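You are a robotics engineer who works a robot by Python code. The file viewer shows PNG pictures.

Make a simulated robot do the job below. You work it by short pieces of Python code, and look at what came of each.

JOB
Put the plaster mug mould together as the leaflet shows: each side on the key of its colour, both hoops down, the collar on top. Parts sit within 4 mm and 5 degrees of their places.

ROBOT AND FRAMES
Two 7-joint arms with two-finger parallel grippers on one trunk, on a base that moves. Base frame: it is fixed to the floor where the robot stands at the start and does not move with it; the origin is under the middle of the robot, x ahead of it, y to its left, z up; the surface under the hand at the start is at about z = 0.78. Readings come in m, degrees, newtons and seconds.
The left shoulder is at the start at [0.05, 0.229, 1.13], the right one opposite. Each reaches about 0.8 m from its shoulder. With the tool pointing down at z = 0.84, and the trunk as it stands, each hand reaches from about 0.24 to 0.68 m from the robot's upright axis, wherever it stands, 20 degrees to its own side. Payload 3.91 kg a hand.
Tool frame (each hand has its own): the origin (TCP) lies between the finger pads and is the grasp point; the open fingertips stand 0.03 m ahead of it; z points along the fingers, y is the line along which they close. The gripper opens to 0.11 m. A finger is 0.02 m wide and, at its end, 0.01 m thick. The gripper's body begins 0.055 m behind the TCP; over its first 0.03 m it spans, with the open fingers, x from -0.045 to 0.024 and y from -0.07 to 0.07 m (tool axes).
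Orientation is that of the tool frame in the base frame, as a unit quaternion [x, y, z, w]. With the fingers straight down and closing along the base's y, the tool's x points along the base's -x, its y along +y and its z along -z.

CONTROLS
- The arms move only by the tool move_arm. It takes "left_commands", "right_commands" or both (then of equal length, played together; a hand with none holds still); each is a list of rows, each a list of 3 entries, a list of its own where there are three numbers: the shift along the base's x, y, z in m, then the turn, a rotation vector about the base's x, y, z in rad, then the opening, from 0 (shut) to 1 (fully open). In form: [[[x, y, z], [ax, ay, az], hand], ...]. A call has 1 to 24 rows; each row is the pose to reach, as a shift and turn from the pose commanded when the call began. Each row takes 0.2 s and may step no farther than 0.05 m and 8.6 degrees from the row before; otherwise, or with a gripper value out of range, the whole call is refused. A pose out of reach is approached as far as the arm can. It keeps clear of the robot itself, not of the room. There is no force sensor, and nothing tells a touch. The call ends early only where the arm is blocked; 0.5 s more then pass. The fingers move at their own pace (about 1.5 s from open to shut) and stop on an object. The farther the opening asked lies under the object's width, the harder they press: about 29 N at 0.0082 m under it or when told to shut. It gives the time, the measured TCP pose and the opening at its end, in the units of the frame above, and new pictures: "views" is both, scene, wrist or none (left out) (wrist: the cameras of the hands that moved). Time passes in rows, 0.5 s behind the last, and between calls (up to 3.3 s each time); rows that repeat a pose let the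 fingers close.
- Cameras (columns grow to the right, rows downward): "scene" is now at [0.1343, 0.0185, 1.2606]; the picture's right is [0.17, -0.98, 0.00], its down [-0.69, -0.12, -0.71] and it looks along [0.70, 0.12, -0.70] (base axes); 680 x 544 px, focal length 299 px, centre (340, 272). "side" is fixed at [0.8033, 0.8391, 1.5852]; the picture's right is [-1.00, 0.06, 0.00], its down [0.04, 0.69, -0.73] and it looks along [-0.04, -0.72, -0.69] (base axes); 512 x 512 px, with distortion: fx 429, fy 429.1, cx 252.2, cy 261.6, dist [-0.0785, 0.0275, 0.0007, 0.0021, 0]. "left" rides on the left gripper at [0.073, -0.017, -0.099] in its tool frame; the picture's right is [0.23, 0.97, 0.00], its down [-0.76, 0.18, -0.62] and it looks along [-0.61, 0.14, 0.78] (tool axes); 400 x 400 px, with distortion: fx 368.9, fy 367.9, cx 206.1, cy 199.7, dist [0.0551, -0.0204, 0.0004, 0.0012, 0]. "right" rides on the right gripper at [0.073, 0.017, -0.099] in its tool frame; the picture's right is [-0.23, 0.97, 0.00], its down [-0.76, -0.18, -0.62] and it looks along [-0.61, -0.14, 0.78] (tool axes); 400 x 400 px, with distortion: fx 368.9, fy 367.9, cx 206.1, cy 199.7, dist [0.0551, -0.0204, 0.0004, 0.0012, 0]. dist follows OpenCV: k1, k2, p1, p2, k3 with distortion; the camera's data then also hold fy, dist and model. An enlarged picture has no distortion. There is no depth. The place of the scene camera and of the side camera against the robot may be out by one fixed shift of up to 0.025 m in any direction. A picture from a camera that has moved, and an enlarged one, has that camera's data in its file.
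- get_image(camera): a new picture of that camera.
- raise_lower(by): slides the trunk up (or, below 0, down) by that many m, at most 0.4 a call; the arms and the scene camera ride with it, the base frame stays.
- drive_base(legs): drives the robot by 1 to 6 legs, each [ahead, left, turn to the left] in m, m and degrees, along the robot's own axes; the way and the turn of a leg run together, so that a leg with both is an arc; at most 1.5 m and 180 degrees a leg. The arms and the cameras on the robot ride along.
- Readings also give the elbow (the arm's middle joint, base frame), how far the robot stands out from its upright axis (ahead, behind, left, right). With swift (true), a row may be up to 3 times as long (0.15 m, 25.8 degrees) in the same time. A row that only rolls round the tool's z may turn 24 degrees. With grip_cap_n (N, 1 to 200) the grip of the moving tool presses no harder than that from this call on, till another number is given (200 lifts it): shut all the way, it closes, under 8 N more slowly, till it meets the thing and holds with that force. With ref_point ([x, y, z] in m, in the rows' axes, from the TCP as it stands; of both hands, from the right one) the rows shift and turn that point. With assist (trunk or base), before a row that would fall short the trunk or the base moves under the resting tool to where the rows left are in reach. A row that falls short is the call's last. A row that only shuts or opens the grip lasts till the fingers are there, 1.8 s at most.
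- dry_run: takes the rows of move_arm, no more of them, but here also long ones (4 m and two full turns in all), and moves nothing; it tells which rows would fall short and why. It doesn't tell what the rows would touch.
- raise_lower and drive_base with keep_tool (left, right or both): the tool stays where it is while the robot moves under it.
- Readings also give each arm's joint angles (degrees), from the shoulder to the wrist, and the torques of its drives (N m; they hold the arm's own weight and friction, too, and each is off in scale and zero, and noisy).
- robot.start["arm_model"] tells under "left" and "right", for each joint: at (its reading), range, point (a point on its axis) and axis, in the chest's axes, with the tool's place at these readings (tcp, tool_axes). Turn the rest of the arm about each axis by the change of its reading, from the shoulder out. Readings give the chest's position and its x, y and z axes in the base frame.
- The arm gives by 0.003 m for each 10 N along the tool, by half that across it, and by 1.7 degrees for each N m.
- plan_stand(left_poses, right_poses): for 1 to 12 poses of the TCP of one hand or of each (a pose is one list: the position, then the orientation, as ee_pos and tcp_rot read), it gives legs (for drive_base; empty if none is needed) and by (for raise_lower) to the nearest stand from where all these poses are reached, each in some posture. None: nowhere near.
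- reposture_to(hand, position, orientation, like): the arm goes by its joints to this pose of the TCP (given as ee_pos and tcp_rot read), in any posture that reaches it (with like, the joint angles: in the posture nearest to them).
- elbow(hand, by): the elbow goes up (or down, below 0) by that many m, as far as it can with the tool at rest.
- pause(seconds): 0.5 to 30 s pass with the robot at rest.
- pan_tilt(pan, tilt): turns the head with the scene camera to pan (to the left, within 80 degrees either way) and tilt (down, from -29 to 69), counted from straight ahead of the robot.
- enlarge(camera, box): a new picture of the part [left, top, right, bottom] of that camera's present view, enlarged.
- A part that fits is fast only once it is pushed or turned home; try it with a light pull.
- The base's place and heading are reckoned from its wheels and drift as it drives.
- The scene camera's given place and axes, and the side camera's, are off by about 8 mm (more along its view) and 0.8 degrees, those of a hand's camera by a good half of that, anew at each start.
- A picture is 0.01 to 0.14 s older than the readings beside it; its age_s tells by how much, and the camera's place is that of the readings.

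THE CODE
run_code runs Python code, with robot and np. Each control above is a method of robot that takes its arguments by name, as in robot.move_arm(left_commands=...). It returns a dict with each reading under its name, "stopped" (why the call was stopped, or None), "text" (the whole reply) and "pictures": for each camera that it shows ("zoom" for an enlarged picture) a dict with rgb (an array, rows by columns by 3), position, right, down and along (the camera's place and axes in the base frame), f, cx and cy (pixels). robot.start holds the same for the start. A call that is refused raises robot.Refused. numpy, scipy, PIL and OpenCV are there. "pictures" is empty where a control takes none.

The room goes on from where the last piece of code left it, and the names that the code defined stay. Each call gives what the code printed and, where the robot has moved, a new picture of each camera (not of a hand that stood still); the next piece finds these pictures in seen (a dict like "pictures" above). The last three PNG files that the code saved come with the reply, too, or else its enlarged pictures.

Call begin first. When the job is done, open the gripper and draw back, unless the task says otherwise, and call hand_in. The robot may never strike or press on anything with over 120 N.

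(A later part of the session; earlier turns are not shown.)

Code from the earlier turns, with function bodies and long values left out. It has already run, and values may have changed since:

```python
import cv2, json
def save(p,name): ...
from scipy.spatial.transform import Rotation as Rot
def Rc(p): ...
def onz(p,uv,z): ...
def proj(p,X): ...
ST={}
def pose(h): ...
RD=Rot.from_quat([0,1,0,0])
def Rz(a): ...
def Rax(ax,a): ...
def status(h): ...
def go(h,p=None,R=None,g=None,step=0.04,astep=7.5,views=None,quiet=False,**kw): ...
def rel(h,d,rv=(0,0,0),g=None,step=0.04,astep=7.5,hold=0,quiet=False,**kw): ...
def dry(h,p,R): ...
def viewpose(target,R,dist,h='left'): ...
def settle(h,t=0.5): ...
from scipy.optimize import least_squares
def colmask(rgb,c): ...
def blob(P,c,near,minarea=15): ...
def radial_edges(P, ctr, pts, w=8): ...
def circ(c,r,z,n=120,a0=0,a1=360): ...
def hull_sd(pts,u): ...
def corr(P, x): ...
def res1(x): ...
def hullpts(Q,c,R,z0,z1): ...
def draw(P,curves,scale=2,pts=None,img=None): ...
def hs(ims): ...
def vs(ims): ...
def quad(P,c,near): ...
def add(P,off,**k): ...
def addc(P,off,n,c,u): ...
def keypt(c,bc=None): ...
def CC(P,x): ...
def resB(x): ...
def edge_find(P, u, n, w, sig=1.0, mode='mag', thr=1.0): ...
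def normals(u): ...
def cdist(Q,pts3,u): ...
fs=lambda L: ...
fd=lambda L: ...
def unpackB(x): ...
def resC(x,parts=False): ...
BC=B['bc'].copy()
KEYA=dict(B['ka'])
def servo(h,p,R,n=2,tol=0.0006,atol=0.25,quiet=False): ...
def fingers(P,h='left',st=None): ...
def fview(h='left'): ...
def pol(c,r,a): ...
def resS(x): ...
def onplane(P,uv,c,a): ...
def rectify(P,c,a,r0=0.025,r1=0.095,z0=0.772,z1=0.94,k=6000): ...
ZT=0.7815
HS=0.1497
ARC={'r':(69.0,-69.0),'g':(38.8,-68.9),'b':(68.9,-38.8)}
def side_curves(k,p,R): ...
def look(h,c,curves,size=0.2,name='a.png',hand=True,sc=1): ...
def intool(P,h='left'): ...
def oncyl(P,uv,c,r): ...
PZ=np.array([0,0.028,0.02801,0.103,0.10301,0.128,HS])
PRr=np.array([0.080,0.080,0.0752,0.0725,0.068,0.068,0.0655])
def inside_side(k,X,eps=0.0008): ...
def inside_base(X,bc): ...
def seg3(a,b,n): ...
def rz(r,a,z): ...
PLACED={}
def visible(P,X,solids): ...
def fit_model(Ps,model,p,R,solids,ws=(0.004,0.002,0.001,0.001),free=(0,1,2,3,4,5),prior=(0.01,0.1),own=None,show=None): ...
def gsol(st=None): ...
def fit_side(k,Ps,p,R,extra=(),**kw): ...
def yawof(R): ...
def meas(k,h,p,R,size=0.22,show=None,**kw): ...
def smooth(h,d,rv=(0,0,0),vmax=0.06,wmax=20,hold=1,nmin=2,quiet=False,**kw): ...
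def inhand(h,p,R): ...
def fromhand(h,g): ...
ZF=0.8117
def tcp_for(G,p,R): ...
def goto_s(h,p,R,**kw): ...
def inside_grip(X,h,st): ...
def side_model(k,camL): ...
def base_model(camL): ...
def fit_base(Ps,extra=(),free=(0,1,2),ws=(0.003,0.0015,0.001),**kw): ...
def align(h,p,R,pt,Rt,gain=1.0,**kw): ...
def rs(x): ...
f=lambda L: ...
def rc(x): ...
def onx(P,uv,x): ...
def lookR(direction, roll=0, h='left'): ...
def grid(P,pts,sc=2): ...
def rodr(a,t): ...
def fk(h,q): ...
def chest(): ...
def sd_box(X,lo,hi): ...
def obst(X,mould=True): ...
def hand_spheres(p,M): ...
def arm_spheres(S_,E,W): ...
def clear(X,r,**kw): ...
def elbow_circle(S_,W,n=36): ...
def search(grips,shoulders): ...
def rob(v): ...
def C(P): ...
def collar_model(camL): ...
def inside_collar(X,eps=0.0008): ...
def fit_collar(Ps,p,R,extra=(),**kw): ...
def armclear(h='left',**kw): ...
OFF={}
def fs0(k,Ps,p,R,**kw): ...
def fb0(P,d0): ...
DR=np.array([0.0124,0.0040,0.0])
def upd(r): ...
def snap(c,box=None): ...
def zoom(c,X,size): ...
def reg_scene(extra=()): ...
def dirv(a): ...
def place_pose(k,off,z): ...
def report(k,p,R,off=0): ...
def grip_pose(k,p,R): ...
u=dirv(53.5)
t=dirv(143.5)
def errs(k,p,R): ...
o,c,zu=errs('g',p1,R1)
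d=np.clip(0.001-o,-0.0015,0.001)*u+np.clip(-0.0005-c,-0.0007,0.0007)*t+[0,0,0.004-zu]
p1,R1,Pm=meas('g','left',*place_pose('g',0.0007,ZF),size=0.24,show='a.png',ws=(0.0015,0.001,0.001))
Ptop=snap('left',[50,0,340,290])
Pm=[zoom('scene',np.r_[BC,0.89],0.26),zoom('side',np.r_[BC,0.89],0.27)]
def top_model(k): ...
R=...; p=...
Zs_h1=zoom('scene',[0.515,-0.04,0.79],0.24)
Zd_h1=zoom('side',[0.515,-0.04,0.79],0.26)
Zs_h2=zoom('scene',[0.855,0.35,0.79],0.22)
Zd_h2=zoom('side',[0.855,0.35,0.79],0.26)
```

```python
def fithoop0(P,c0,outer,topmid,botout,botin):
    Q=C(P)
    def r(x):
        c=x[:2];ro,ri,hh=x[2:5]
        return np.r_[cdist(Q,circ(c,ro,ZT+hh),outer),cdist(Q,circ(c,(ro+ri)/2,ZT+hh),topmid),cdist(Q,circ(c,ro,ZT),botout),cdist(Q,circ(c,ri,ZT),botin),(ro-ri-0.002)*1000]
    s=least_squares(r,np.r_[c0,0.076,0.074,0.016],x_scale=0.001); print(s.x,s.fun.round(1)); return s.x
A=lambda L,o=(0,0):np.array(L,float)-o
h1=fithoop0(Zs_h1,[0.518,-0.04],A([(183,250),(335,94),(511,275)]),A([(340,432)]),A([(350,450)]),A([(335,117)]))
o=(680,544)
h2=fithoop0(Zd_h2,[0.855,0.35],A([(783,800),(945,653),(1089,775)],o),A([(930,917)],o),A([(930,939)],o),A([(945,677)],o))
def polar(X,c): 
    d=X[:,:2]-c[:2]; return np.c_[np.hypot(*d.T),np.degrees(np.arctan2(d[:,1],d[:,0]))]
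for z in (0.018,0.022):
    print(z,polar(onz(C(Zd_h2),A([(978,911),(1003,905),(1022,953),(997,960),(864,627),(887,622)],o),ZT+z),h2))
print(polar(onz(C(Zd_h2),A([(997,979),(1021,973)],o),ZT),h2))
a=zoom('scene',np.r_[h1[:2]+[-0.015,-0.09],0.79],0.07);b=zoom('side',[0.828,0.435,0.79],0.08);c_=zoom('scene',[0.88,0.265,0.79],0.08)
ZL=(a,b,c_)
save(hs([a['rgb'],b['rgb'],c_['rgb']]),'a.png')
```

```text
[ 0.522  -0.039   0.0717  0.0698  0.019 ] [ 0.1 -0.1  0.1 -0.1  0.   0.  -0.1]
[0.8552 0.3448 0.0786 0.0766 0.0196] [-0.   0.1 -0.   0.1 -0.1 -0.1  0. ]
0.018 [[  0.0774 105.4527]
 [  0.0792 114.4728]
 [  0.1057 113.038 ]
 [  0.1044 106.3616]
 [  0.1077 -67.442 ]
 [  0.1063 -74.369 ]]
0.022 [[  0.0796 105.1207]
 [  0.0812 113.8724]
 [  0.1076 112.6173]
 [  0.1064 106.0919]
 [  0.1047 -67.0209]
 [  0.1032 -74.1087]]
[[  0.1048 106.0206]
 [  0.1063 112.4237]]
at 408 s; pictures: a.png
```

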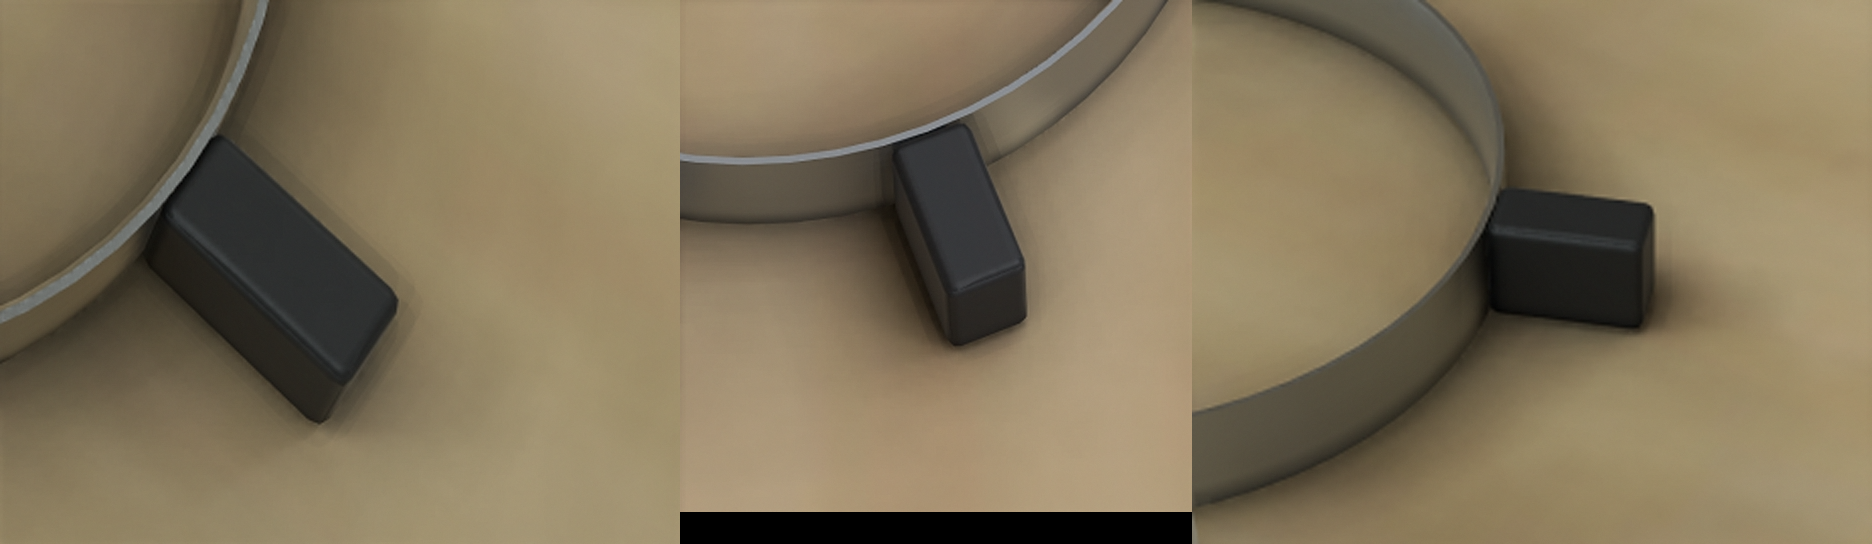

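```python
goto_s('left',[0.48,0.22,1.12],Rz(-20)*RD,vmax=0.2,wmax=35)
r=upd(robot.drive_base(legs=[[0.015,0.29,0]])); print(r['stopped'],ST['robot x, y, heading'])
r=upd(robot.raise_lower(by=-0.05)); print(ST['chest position'])
upd(robot.pan_tilt(pan=12,tilt=46))
REG=[]
for yaw,tilt,dist in [(-20,15,0.27),(-80,10,0.28)]:
    R=Rz(yaw)*Rax([0,1,0],tilt)*RD; p=viewpose(np.r_[BC,0.95],R,dist); t_=dry('left',p,R); print(p,t_[:80])
    if 'every row' not in t_: continue
    go('left',p,R); settle('left'); REG.append(snap('left'))
def topring(c=None):
    cs=[]
    for k in 'rbg':
        p,R=PLACED[k]
        cs+=[(p+R.apply(X)-np.r_[BC,ZF+HS],w) for X,w in top_model(k)(None)]
    return cs
def fit_ring(Ps,d0=(0,0,0),free=(0,1),**kw):
    cs=topring(); kw.setdefault('ws',(0.004,0.002,0.001))
    p,R,e,n=fit_model(Ps,lambda c:cs,np.r_[BC,ZF+HS]+d0,Rot.identity(),gsol(Ps[0]['st']),free=free,prior=(0.03,0.1),**kw)
    return p-np.r_[BC,ZF+HS],round(yawof(R),2),round(e,2),n
for P in REG:
    ds=[]
    for k in 'rgb':
        X=PLACED[k][0]+PLACED[k][1].apply([0.056,0,HS]); b=blob(P,k,proj(C(P),X)[0],60); ds.append(onz(C(P),[b[1]],ZF+HS)[0]-X)
    print(np.array(ds)); print(fit_ring([P],np.median(ds,0),free=(0,1,5)))
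save(hs([P['rgb'] for P in REG]),'a.png')
```

```text
left p=[0.4809 0.2213 1.1206] x=[-0.94   0.341  0.006] z=[-0.006  0.003 -1.   ] w=0.099 q=[113.4, 90.6, -89.0, 127.4, 105.2, -109.7, 19.5] elb=[0.2548, 0.3845, 1.2025]
None [0.2037, 0.1377, -0.4]
[0.203, 0.1367, 1.1504]
[0.591  0.2174 1.0965] every row is in reach
left p=[0.5908 0.2158 1.096 ] x=[-0.909  0.326  0.258] z=[-0.242  0.09  -0.966] w=0.099 q=[109.2, 24.7, -90.8, 95.7, 120.1, -104.7, 54.2] elb=[0.5276, 0.4732, 1.2473]
[0.593  0.2536 1.1038] every row is in reach
left p=[0.5942 0.2551 1.1027] x=[-0.168  0.97   0.177] z=[-0.031  0.174 -0.984] w=0.099 q=[116.7, 30.8, -95.1, 105.3, 113.2, -102.5, -6.1] elb=[0.5016, 0.5075, 1.2693]
[[0.0026 0.0021 0.    ]
 [0.0019 0.0022 0.    ]
 [0.0026 0.0024 0.    ]]
(array([0.0026, 0.0023, 0.    ]), np.float64(0.22), np.float64(0.11), 234)
[[ 0.0011  0.0027  0.    ]
 [-0.0001  0.0024  0.    ]
 [ 0.0009  0.0033  0.    ]]
(array([0.0007, 0.0024, 0.    ]), np.float64(0.35), np.float64(0.14), 234)
at 422 s; pictures: scene, right, left, side, a.png
```

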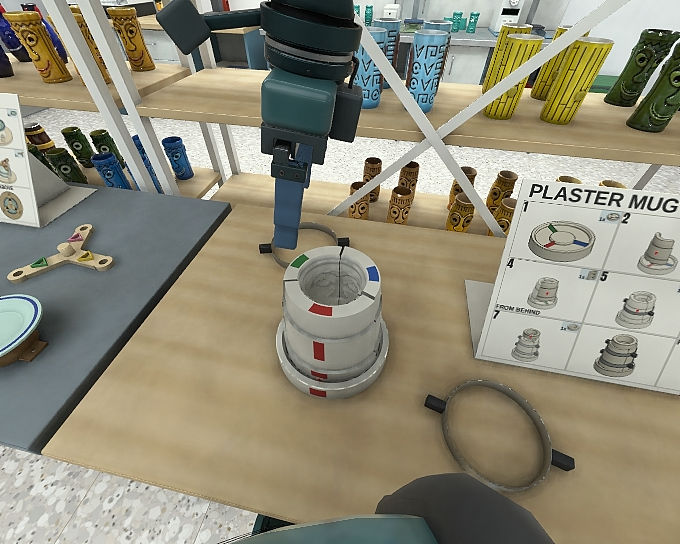

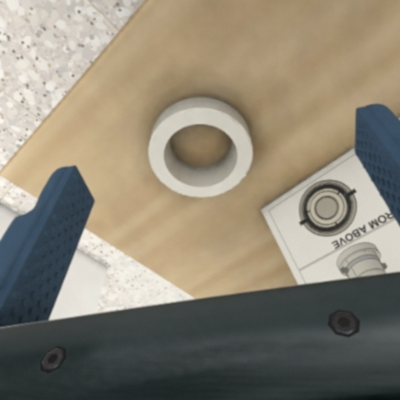

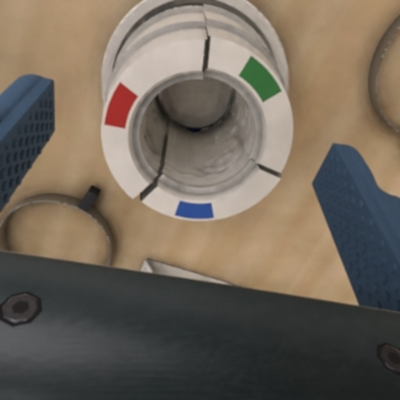

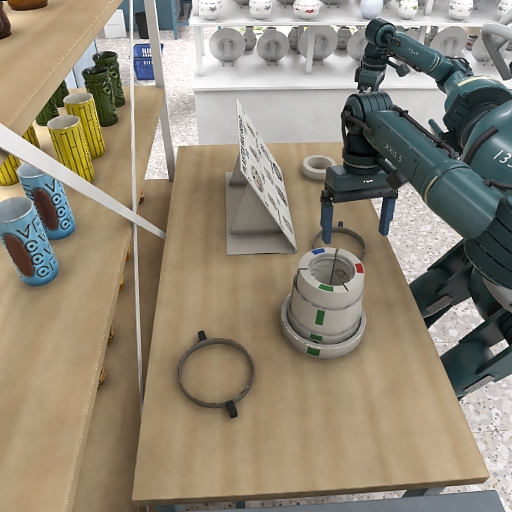

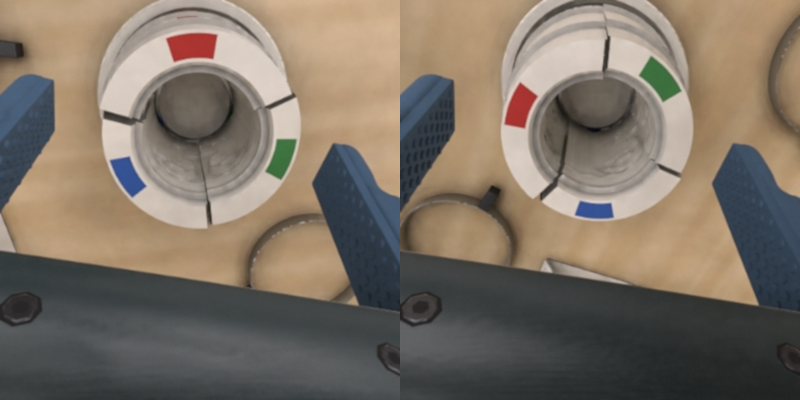

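```python
DR-=np.array([0.0016,0.0024,0]); settle('left')
HH=0.0198
HOOP={'L':dict(ro=0.0786,ri=0.0772),'S':dict(ro=0.0717,ri=0.0703)}
def hoop_model(k):
    ro,ri=HOOP[k]['ro'],HOOP[k]['ri']
    def f(camL):
        ac=np.degrees(np.arctan2(camL[1],camL[0])); d=np.hypot(camL[0],camL[1]); hf=np.degrees(np.arccos(min(ro/d,0.99)))
        cs=[(circ((0,0),ro,HH,36,ac+hf+6,ac+360-hf-6),1),(circ((0,0),ro,0,30,ac-hf+6,ac+hf-6),0.8),(circ((0,0),ri,HH,30,ac-hf+10,ac+hf-10),1),(circ((0,0),ri,0,30,ac+hf+15,ac+360-hf-15),0.6)]
        for s in (1,-1):
            x0,x1=s*(ro+0.003),s*(ro+0.0272);w=0.0058
            cy=np.sign(camL[1]) if abs(camL[1])>w else 0
            for sy in (1,-1):
                z=0.0004 if sy==cy else HH-0.0004
                cs.append((seg3((x0,sy*w,z),(x1-s*0.002,sy*w,z),7),1.3))
            zz=0.0004 if s*camL[0]>abs(x1) else HH-0.0004
            cs.append((seg3((x1,-0.004,zz),(x1,0.004,zz),4),1.3))
        return cs
    return f
def inside_hoop(k,X):
    r=np.hypot(X[...,0],X[...,1]);z=X[...,2];ro=HOOP[k]['ro']
    return (z>0.001)&(z<HH-0.001)&((abs(r-ro+0.0007)<0.0008)|((abs(X[...,1])<0.005)&(r>ro)&(r<ro+0.026)))
def inside_mould(Y):
    r=np.hypot(Y[...,0]-BC[0],Y[...,1]-BC[1]);z=Y[...,2]-ZF
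    return ((z>0)&(z<HS+0.001)&(r<np.interp(z,PZ,PRr)+0.001))|inside_base(Y,BC)
def fit_hoop(k,Ps,p,R,**kw):
    p,R,e,n=fit_model(Ps,hoop_model(k),p,R,gsol(Ps[0]['st'])+[inside_mould],own=lambda Y:inside_hoop(k,Y),**kw)
    z=R.apply([0,0,1]); print(f'hoop {k} p={p} d={(p[:2]-BC)*1000} yaw={yawof(R)%360:.1f} lean={np.degrees(z[:2])} res={e:.2f} n={n}')
    return p,R
def lug_grip(k,p,a,tilt,rt=0.0124,zt=0.0075):
    R=Rz(a-180)*Rax([0,1,0],-tilt)*RD
    tip=np.r_[pol(p,HOOP[k]['ro']+rt,a),p[2]+zt]
    return tip-R.apply([0,0,0.03]),R
pH=np.r_[h2[:2],ZT];aH=109.3
pg,Rg=lug_grip('L',pH,aH,28); print(pg,dry('left',pg+[0,0,0.2],Rg),dry('left',pg,Rg))
goto_s('left',[0.68,0.44,1.08],Rz(aH-180)*RD,vmax=0.2,wmax=35,hold=0)
rel('left',[0,0,0],g=0.34,quiet=True)
goto_s('left',pg+[0,0,0.10],Rg,vmax=0.15,wmax=30); print(armclear())
def reg_scene2():
    OFF.pop('scene',None)
    P=zoom('scene',np.r_[BC,0.88],0.28); piv=np.r_[BC,0.89]
    tr=[(X+[0,0,ZF+HS-0.89],w) for X,w in topring()]
    mod=lambda c:[(X-[0,0,0.89],w) for X,w in base_model(c)]+tr
    own=lambda Y:inside_base(Y+[0,0,0.8905],(0,0))|((Y[...,2]+0.89<ZF+HS-0.002)&(Y[...,2]+0.89>ZF)&(np.hypot(Y[...,0],Y[...,1])<np.interp(Y[...,2]+0.89-ZF,PZ,PRr)+0.002)&(np.hypot(Y[...,0],Y[...,1])>0.048))
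    p,R,e,n=fit_model([P],mod,piv,Rot.identity(),gsol(P['st']),own=own,free=(0,1,2),ws=(0.005,0.003,0.0015,0.001),show='b.png')
    print('scene off',p-piv,round(e,2),n); OFF['scene']=(piv-p,0,np.zeros(3)); return P
reg_scene2()
Ps=[zoom('scene',pH+[0,0.03,0.01],0.24),zoom('side',pH+[0,0,0.01],0.26),snap('left')]
for P in Ps: fit_hoop('L',[P],pH,Rz(aH),free=(0,1,5))
save(hs([draw(C(P),[circ(pH,0.0786,ZT+HH)]+fingers(None,'left',ST),1 if P['cam']!='left' else 1.36) for P in Ps]),'a.png')
```

```text
[0.8204 0.4439 0.8155] every row is in reach every row is in reach
left p=[0.6792 0.4378 1.0835] x=[-0.322  0.947  0.   ] z=[ 0.  0. -1.] w=0.099 q=[110.0, 54.8, -95.8, 91.9, 102.0, -100.2, -33.5] elb=[0.4326, 0.6043, 1.2158]
left p=[0.8216 0.447  0.914 ] x=[-0.291  0.833 -0.47 ] z=[ 0.153 -0.444 -0.883] w=0.0377 q=[82.1, 41.6, -88.5, 49.5, 114.1, -71.6, -68.6] elb=[0.4915, 0.5522, 1.1153]
board:0.461/0.508 gusset:0.505/0.564 shelf:0.132/0.172 table:0.156/0.250 mould:0.184/0.230
scene off [-0.0005 -0.0017 -0.0009] 0.18 350
hoop L p=[0.8557 0.348  0.7815] d=[243.7628 125.268 ] yaw=109.7 lean=[0. 0.] res=0.16 n=118
hoop L p=[0.8547 0.3446 0.7815] d=[242.819  121.8487] yaw=109.4 lean=[0. 0.] res=0.23 n=100
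hoop L p=[0.8546 0.3478 0.7815] d=[242.691  125.0666] yaw=110.1 lean=[0. 0.] res=0.10 n=95
at 428 s; pictures: scene, left, side, b.png, a.png
```

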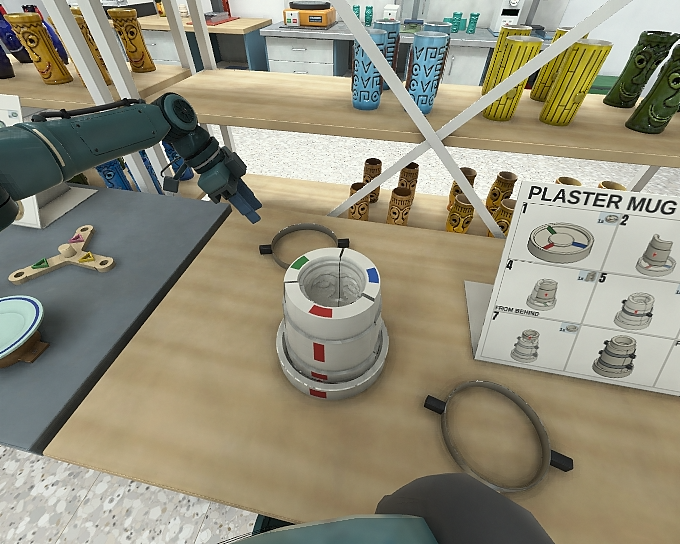

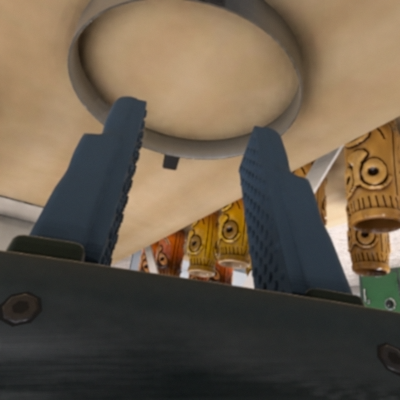

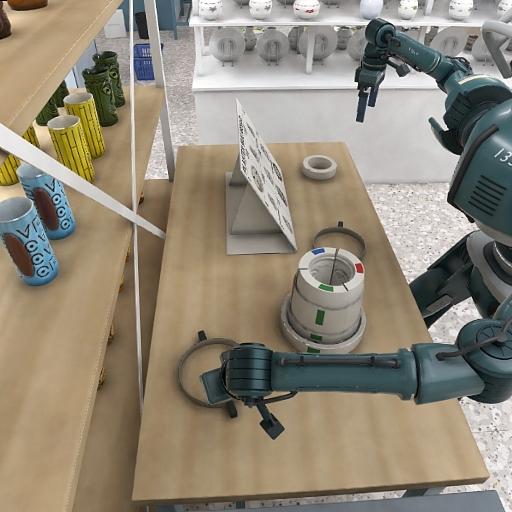

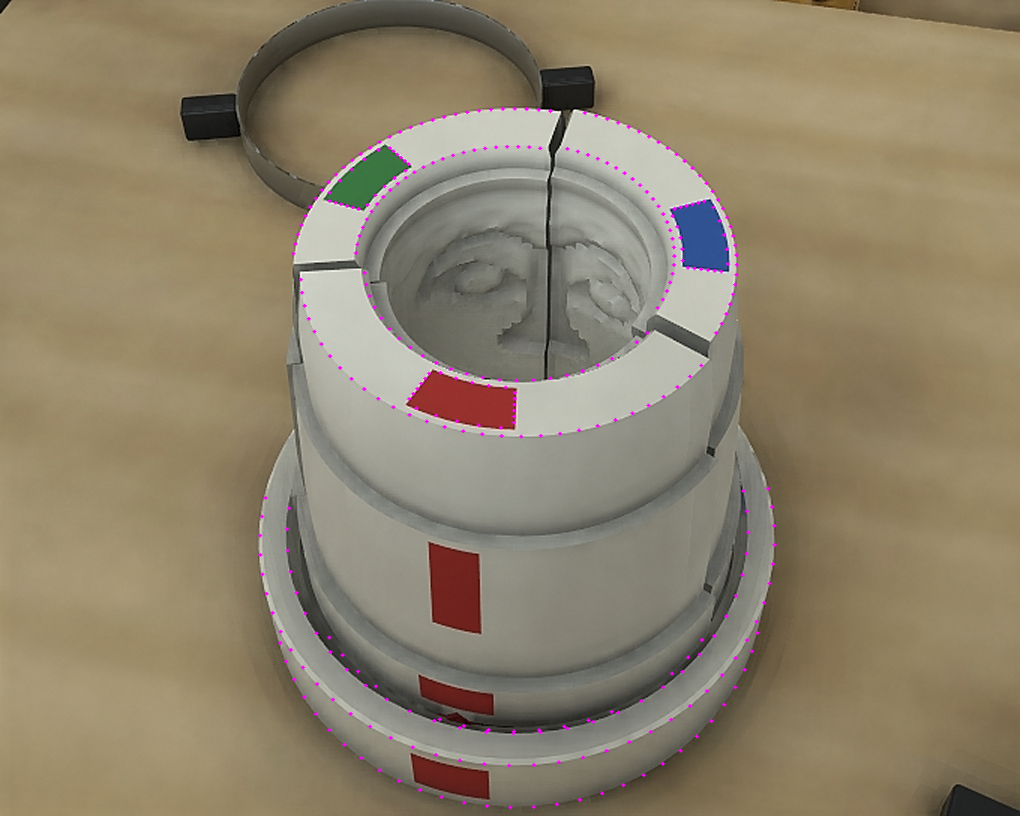

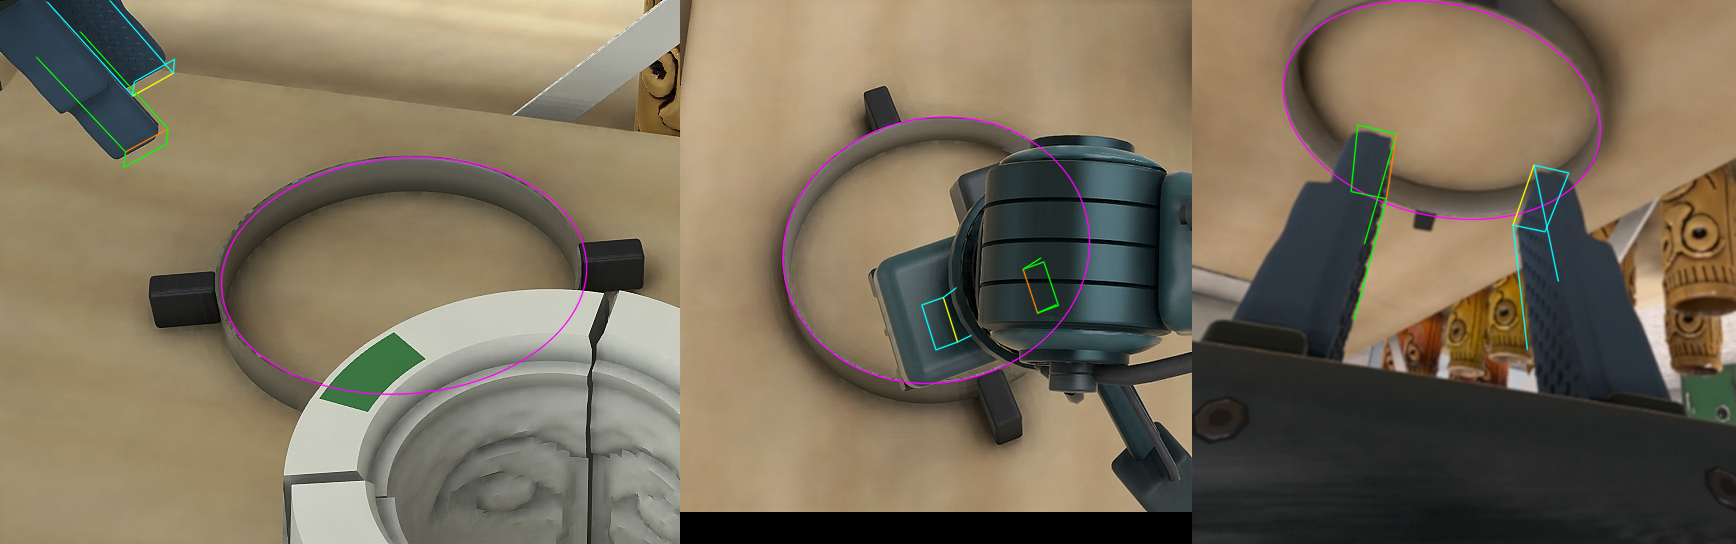

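```python
pH=np.array([0.8551,0.3479,ZT]);aH=109.9
pg,Rg=lug_grip('L',pH,aH,28)
goto_s('left',pg+[0,0,0.025],Rg,vmax=0.06); print(pg,armclear())
lugc=np.r_[pol(pH,0.092,aH),0.80]
def lugbox(k,p,R):
    ro=HOOP[k]['ro'];o=[]
    for z in (0,HH): o.append(p+R.apply([[ro,-0.006,z],[ro+0.0272,-0.006,z],[ro+0.0272,0.006,z],[ro,0.006,z],[ro,-0.006,z]]))
    return o
Ps=look('left',lugc,lugbox('L',pH,Rz(aH))+fingers(None,'left',ST),size=0.12)
fit_hoop('L',[Ps[2]],pH,Rz(aH),free=(0,1,5))
```

```text
left p=[0.8203 0.4463 0.8395] x=[-0.301  0.826 -0.477] z=[ 0.161 -0.449 -0.879] w=0.0377 q=[75.4, 38.4, -90.8, 43.5, 117.7, -64.8, -74.4] elb=[0.497, 0.5389, 1.0833]
[0.8193 0.4467 0.8155] board:0.462/0.507 gusset:0.504/0.553 shelf:0.134/0.175 table:0.081/0.175 mould:0.182/0.202
hoop L p=[0.8552 0.3478 0.7815] d=[243.2434 125.0288] yaw=109.7 lean=[0. 0.] res=0.08 n=81
at 431 s; pictures: scene, left, side, a.png
```

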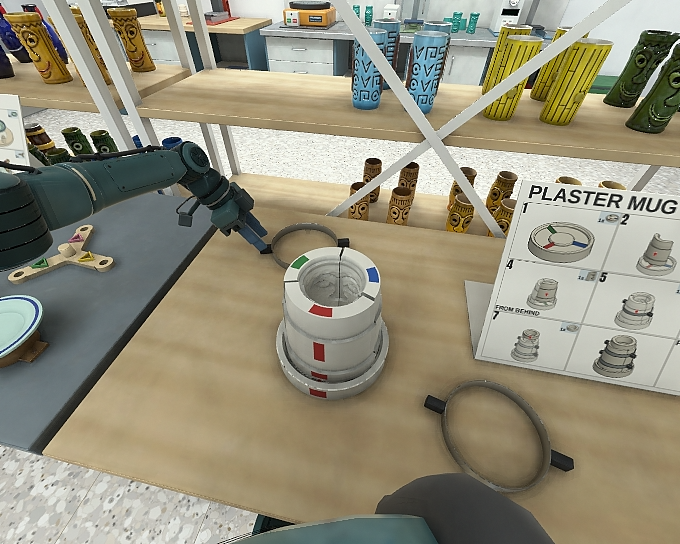

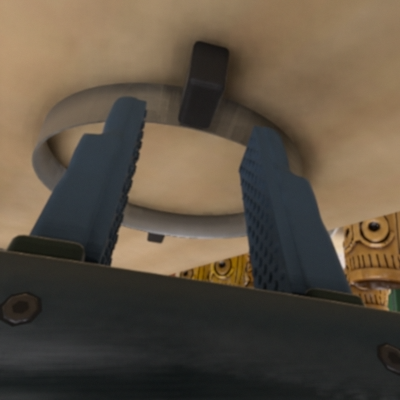

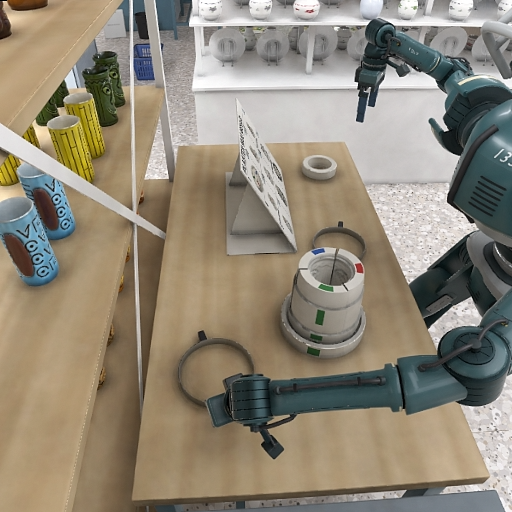

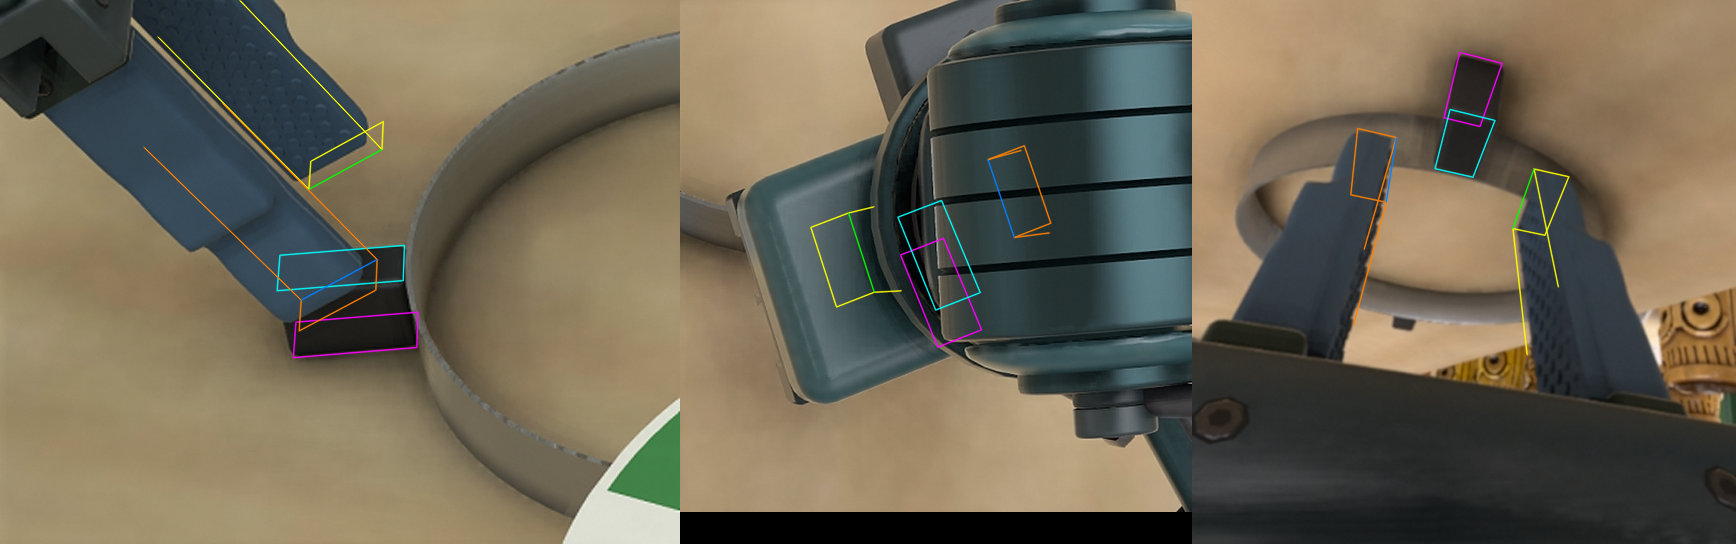

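```python
smooth('left',np.array([-0.0005,0,-0.0245])-0.0012*dirv(aH),vmax=0.03); print(ST['left_joint torques'])
rel('left',[0,0,0],g=0.16,quiet=True)
Pa=zoom('scene',lugc,0.12)
rel('left',[0,0,0],g=0.0,hold=4); print(ST['left_joint torques'])
smooth('left',[0,0,0.012],vmax=0.012,hold=3)
Ps=[zoom('scene',pH+[0,0.02,0.02],0.22),zoom('side',pH+[0,0,0.02],0.26),snap('left')]
p1,R1=fit_hoop('L',[Ps[0],Ps[2]],pH+[0,0,0.011],Rz(aH),show='a.png')
save(hs([Pa['rgb'],zoom('scene',lugc,0.12)['rgb']]),'b.png')
```

```text
left p=[0.8196 0.4447 0.8166] x=[-0.302  0.825 -0.477] z=[ 0.162 -0.449 -0.879] w=0.0377 q=[72.7, 36.4, -89.7, 40.1, 117.8, -63.7, -76.9] elb=[0.5035, 0.5306, 1.0698]
[12.92, 2.92, 3.77, 0.27, 0.5, 0.1, 0.03]
left p=[0.8187 0.444  0.8155] x=[-0.303  0.825 -0.476] z=[ 0.163 -0.447 -0.879] w=0.0132 q=[72.7, 36.4, -89.7, 40.1, 117.6, -63.7, -76.8] elb=[0.5035, 0.5306, 1.0698]
[12.82, 3.0, 3.65, -0.45, 0.39, 0.02, 0.09]
left p=[0.8184 0.4462 0.8277] x=[-0.306  0.828 -0.469] z=[ 0.161 -0.441 -0.883] w=0.0132 q=[74.0, 37.5, -89.8, 42.5, 116.6, -64.3, -74.9] elb=[0.4999, 0.534, 1.0789]
hoop L p=[0.8544 0.3487 0.7946] d=[242.4765 125.9464] yaw=110.2 lean=[-0.1885 -0.452 ] res=0.10 n=145
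at 437 s; pictures: scene, left, side, a.png, b.png
```

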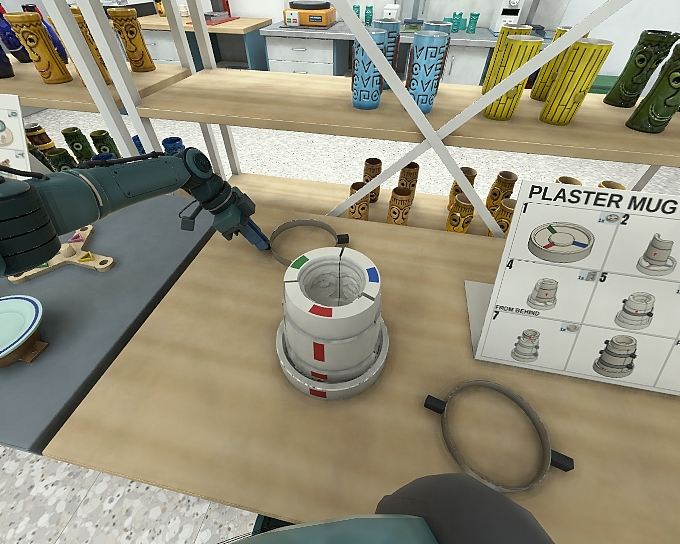

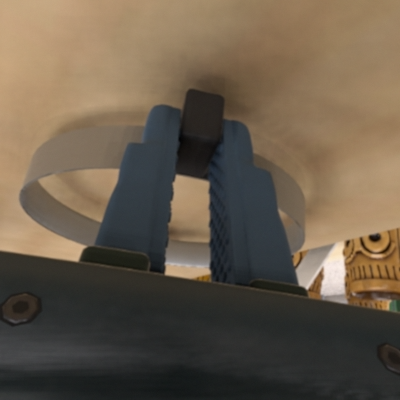

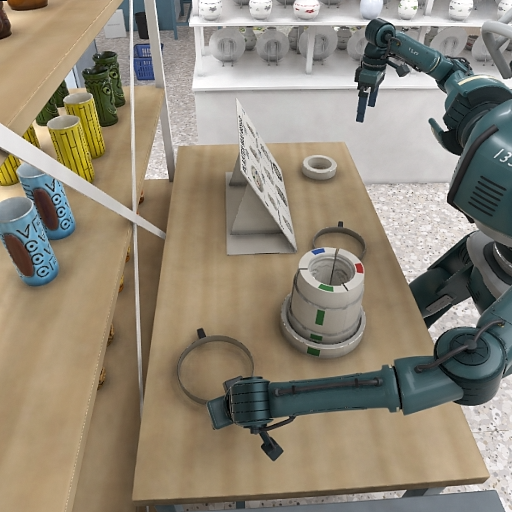

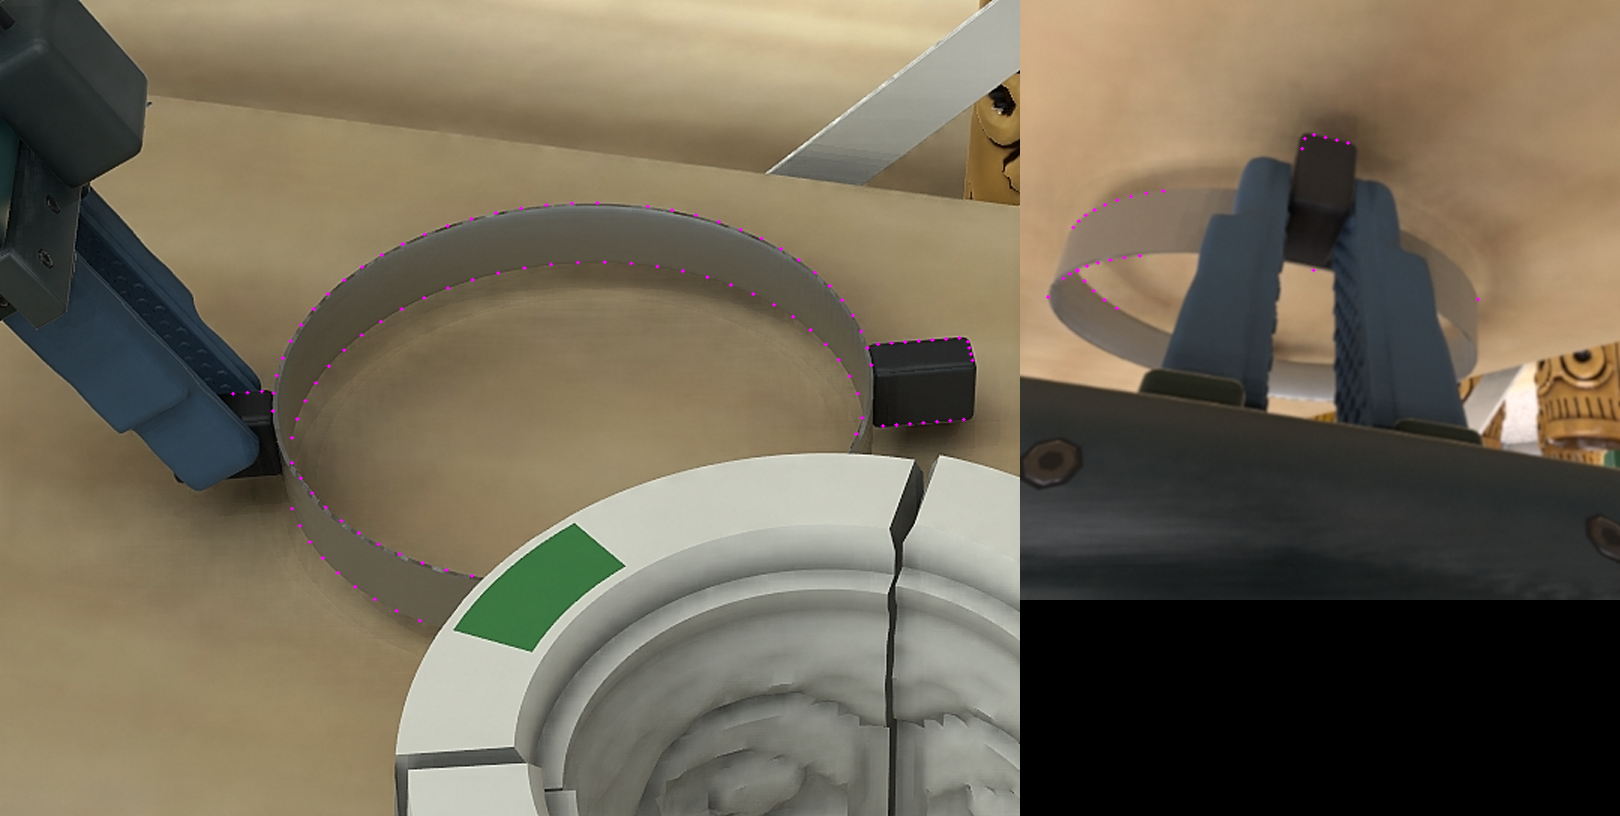

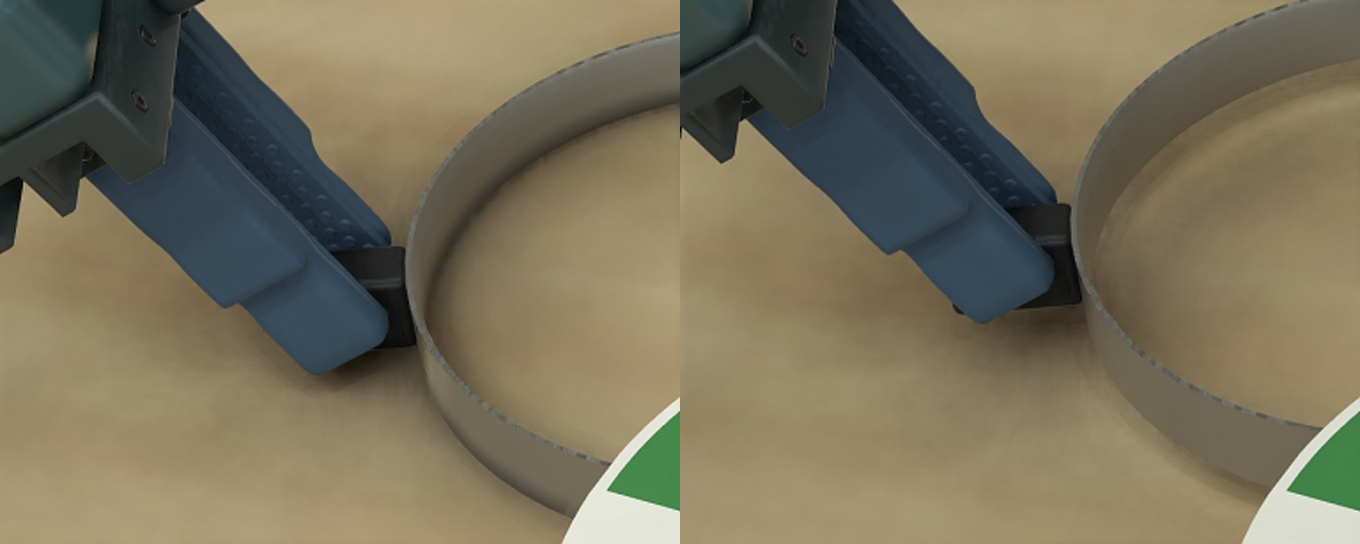

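```python
G=inhand('left',p1,R1); print(G[0]); HL0=snap('left')
def envelope(r):
    X=np.concatenate([PLACED[k][0]+PLACED[k][1].apply(circ((0,0),r,0,60,ARC[k][1],ARC[k][0])) for k in 'rgb'])[:,:2]
    (cx,cy),rr=cv2.minEnclosingCircle((X*1000).astype(np.float32)); return np.array([cx,cy])/1000,rr/1000
MC,rr=envelope(0.0752); print(MC,rr,(MC-BC)*1000)
AL=KEYA['r']-90
tp,tR=tcp_for(G,np.r_[MC,0.985],Rz(AL)); print(tp)
p0,R0=pose('left'); rv=(tR*R0.inv()).as_rotvec()
print(robot.dry_run(left_commands=[[[-0.01,0,tp[2]-p0[2]],[0,0,0],0],[(tp-p0).tolist(),rv.tolist(),0],[(tp-p0-[0,0,0.146]).tolist(),rv.tolist(),0]])['text'])
smooth('left',[-0.01,0,tp[2]-p0[2]],vmax=0.08,hold=1)
ims=[HL0['rgb'],snap('left')['rgb']]
pp,RR=fromhand('left',G); p1,R1=fit_hoop('L',[zoom('scene',pp,0.24)],pp,RR,prior=(0.002,0.05))
if p1[2]>0.975 and abs(np.degrees(R1.apply([0,0,1])[:2])).max()<4:
    goto_s('left',tp,tR,vmax=0.08,wmax=15,hold=2)
    def measH(k,p,R,size=0.24,**kw):
        Ps=[zoom('scene',p+[0,0,0.01],size),zoom('side',p+[0,0,0.01],size*1.1)]
        p,R=fit_hoop(k,Ps,p,R,**kw); return p,R,Ps
    p1,R1,Pm=measH('L',*fromhand('left',G),show='a.png'); ims.append(snap('left')['rgb'])
save(hs(ims),'b.png')
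```

```text
[-0.0763  0.0001  0.078 ]
[0.6119 0.2218] 0.07703361511230469 [-0.0307 -0.934 ]
[0.6147 0.3259 1.0174]
every row is in reach
left p=[0.8097 0.4447 1.0173] x=[-0.303  0.828 -0.472] z=[ 0.161 -0.444 -0.882] w=0.0132 q=[95.0, 45.7, -91.4, 57.2, 116.0, -79.0, -59.9] elb=[0.4827, 0.5709, 1.166]
hoop L p=[0.8439 0.3474 0.9834] d=[232.0344 124.7133] yaw=110.4 lean=[-0.0561 -0.4187] res=0.06 n=153
left p=[0.6134 0.3263 1.0184] x=[ 0.018  0.879 -0.477] z=[-0.01  -0.477 -0.879] w=0.0132 q=[95.9, 63.6, -89.7, 112.8, 114.1, -73.2, -44.1] elb=[0.4062, 0.6287, 1.1598]
hoop L p=[0.6111 0.2213 0.9831] d=[-0.8126 -1.4329] yaw=88.4 lean=[-0.4169  0.1592] res=0.16 n=228
at 447 s; pictures: scene, left, side, a.png, b.png
```

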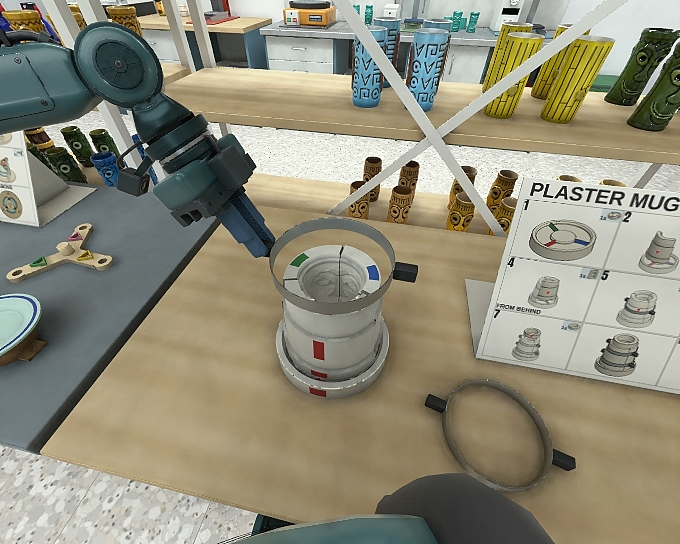

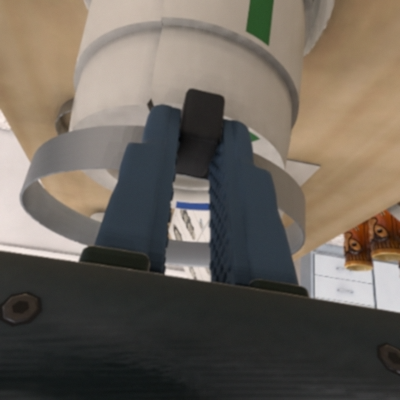

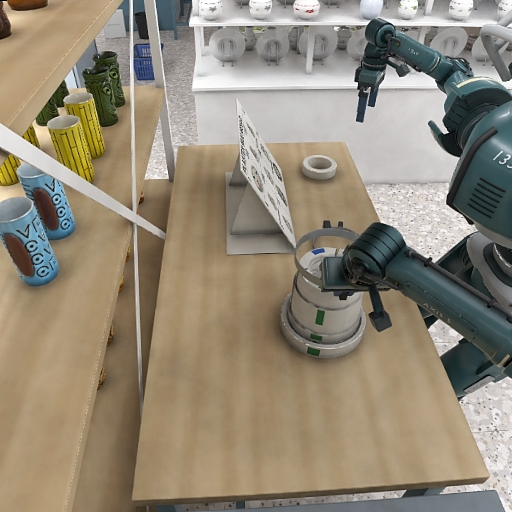

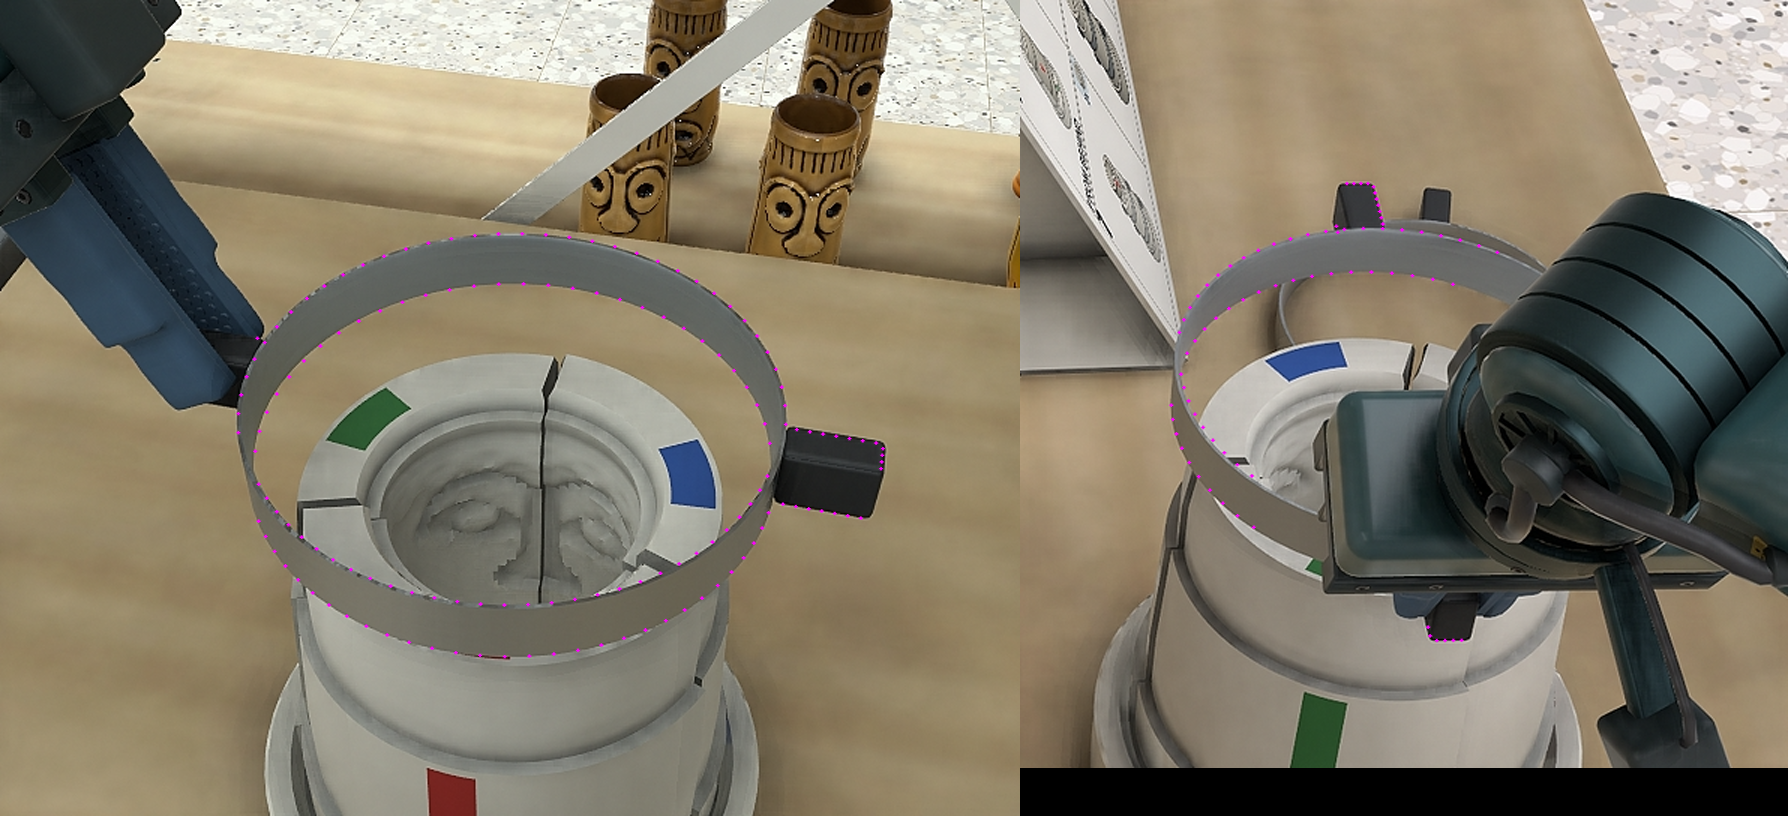

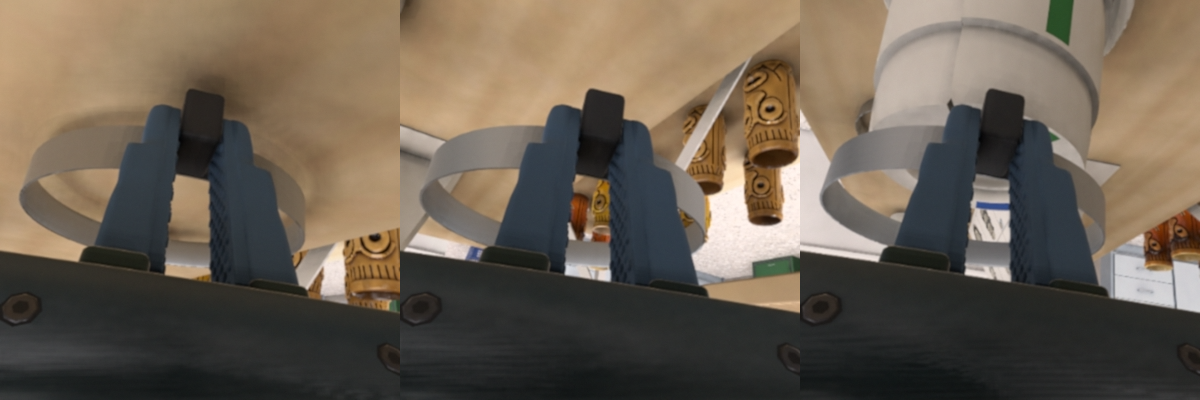

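```python
def hoop_step(k,h,p,R,z,level=True,show=None,a=None):
    a=AL if a is None else a
    Rt=Rz(a) if level else R
    pt=np.r_[MC,z]
    align(h,p,R,pt,Rt,vmax=0.03,quiet=True)
    p,R,Ps=measH(k,pt,Rt,show=show,ws=(0.003,0.0015,0.001,0.001)); print('  from centre mm',(p[:2]-MC)*1000,'dz',round((p[2]-z)*1000,1),'tq',ST[h+'_joint torques'])
    return p,R
p1,R1=hoop_step('L','left',p1,R1,0.945)
p1,R1=hoop_step('L','left',p1,R1,0.921,level=False)
if np.linalg.norm(p1[:2]-MC)<0.002:
    p1,R1=hoop_step('L','left',p1,R1,0.895,level=False,show='a.png'); print(armclear())
```

```text
hoop L p=[0.6117 0.2219 0.9449] d=[-0.2131 -0.7927] yaw=88.3 lean=[-0.1245  0.1003] res=0.21 n=196
  from centre mm [-0.1824  0.1414] dz -0.1 tq [8.83, -0.07, 6.25, -0.15, 0.62, 0.35, 0.05]
hoop L p=[0.6125 0.2229 0.921 ] d=[0.5962 0.1839] yaw=88.5 lean=[0.1604 0.2828] res=0.14 n=145
  from centre mm [0.6268 1.118 ] dz 0.0 tq [8.72, 0.9, 5.95, 0.15, 0.64, 0.32, 0.06]
hoop L p=[0.6118 0.2217 0.8953] d=[-0.1047 -1.0327] yaw=88.8 lean=[ 0.0685 -0.1138] res=0.10 n=131
  from centre mm [-0.074  -0.0987] dz 0.3 tq [8.71, 1.61, 6.16, 0.55, 0.61, 0.4, 0.01]
board:0.364/0.425 gusset:0.402/0.467 shelf:0.323/0.346 table:0.173/0.267 mould:0.040/0.131
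at 453 s; pictures: scene, left, side, a.png
```

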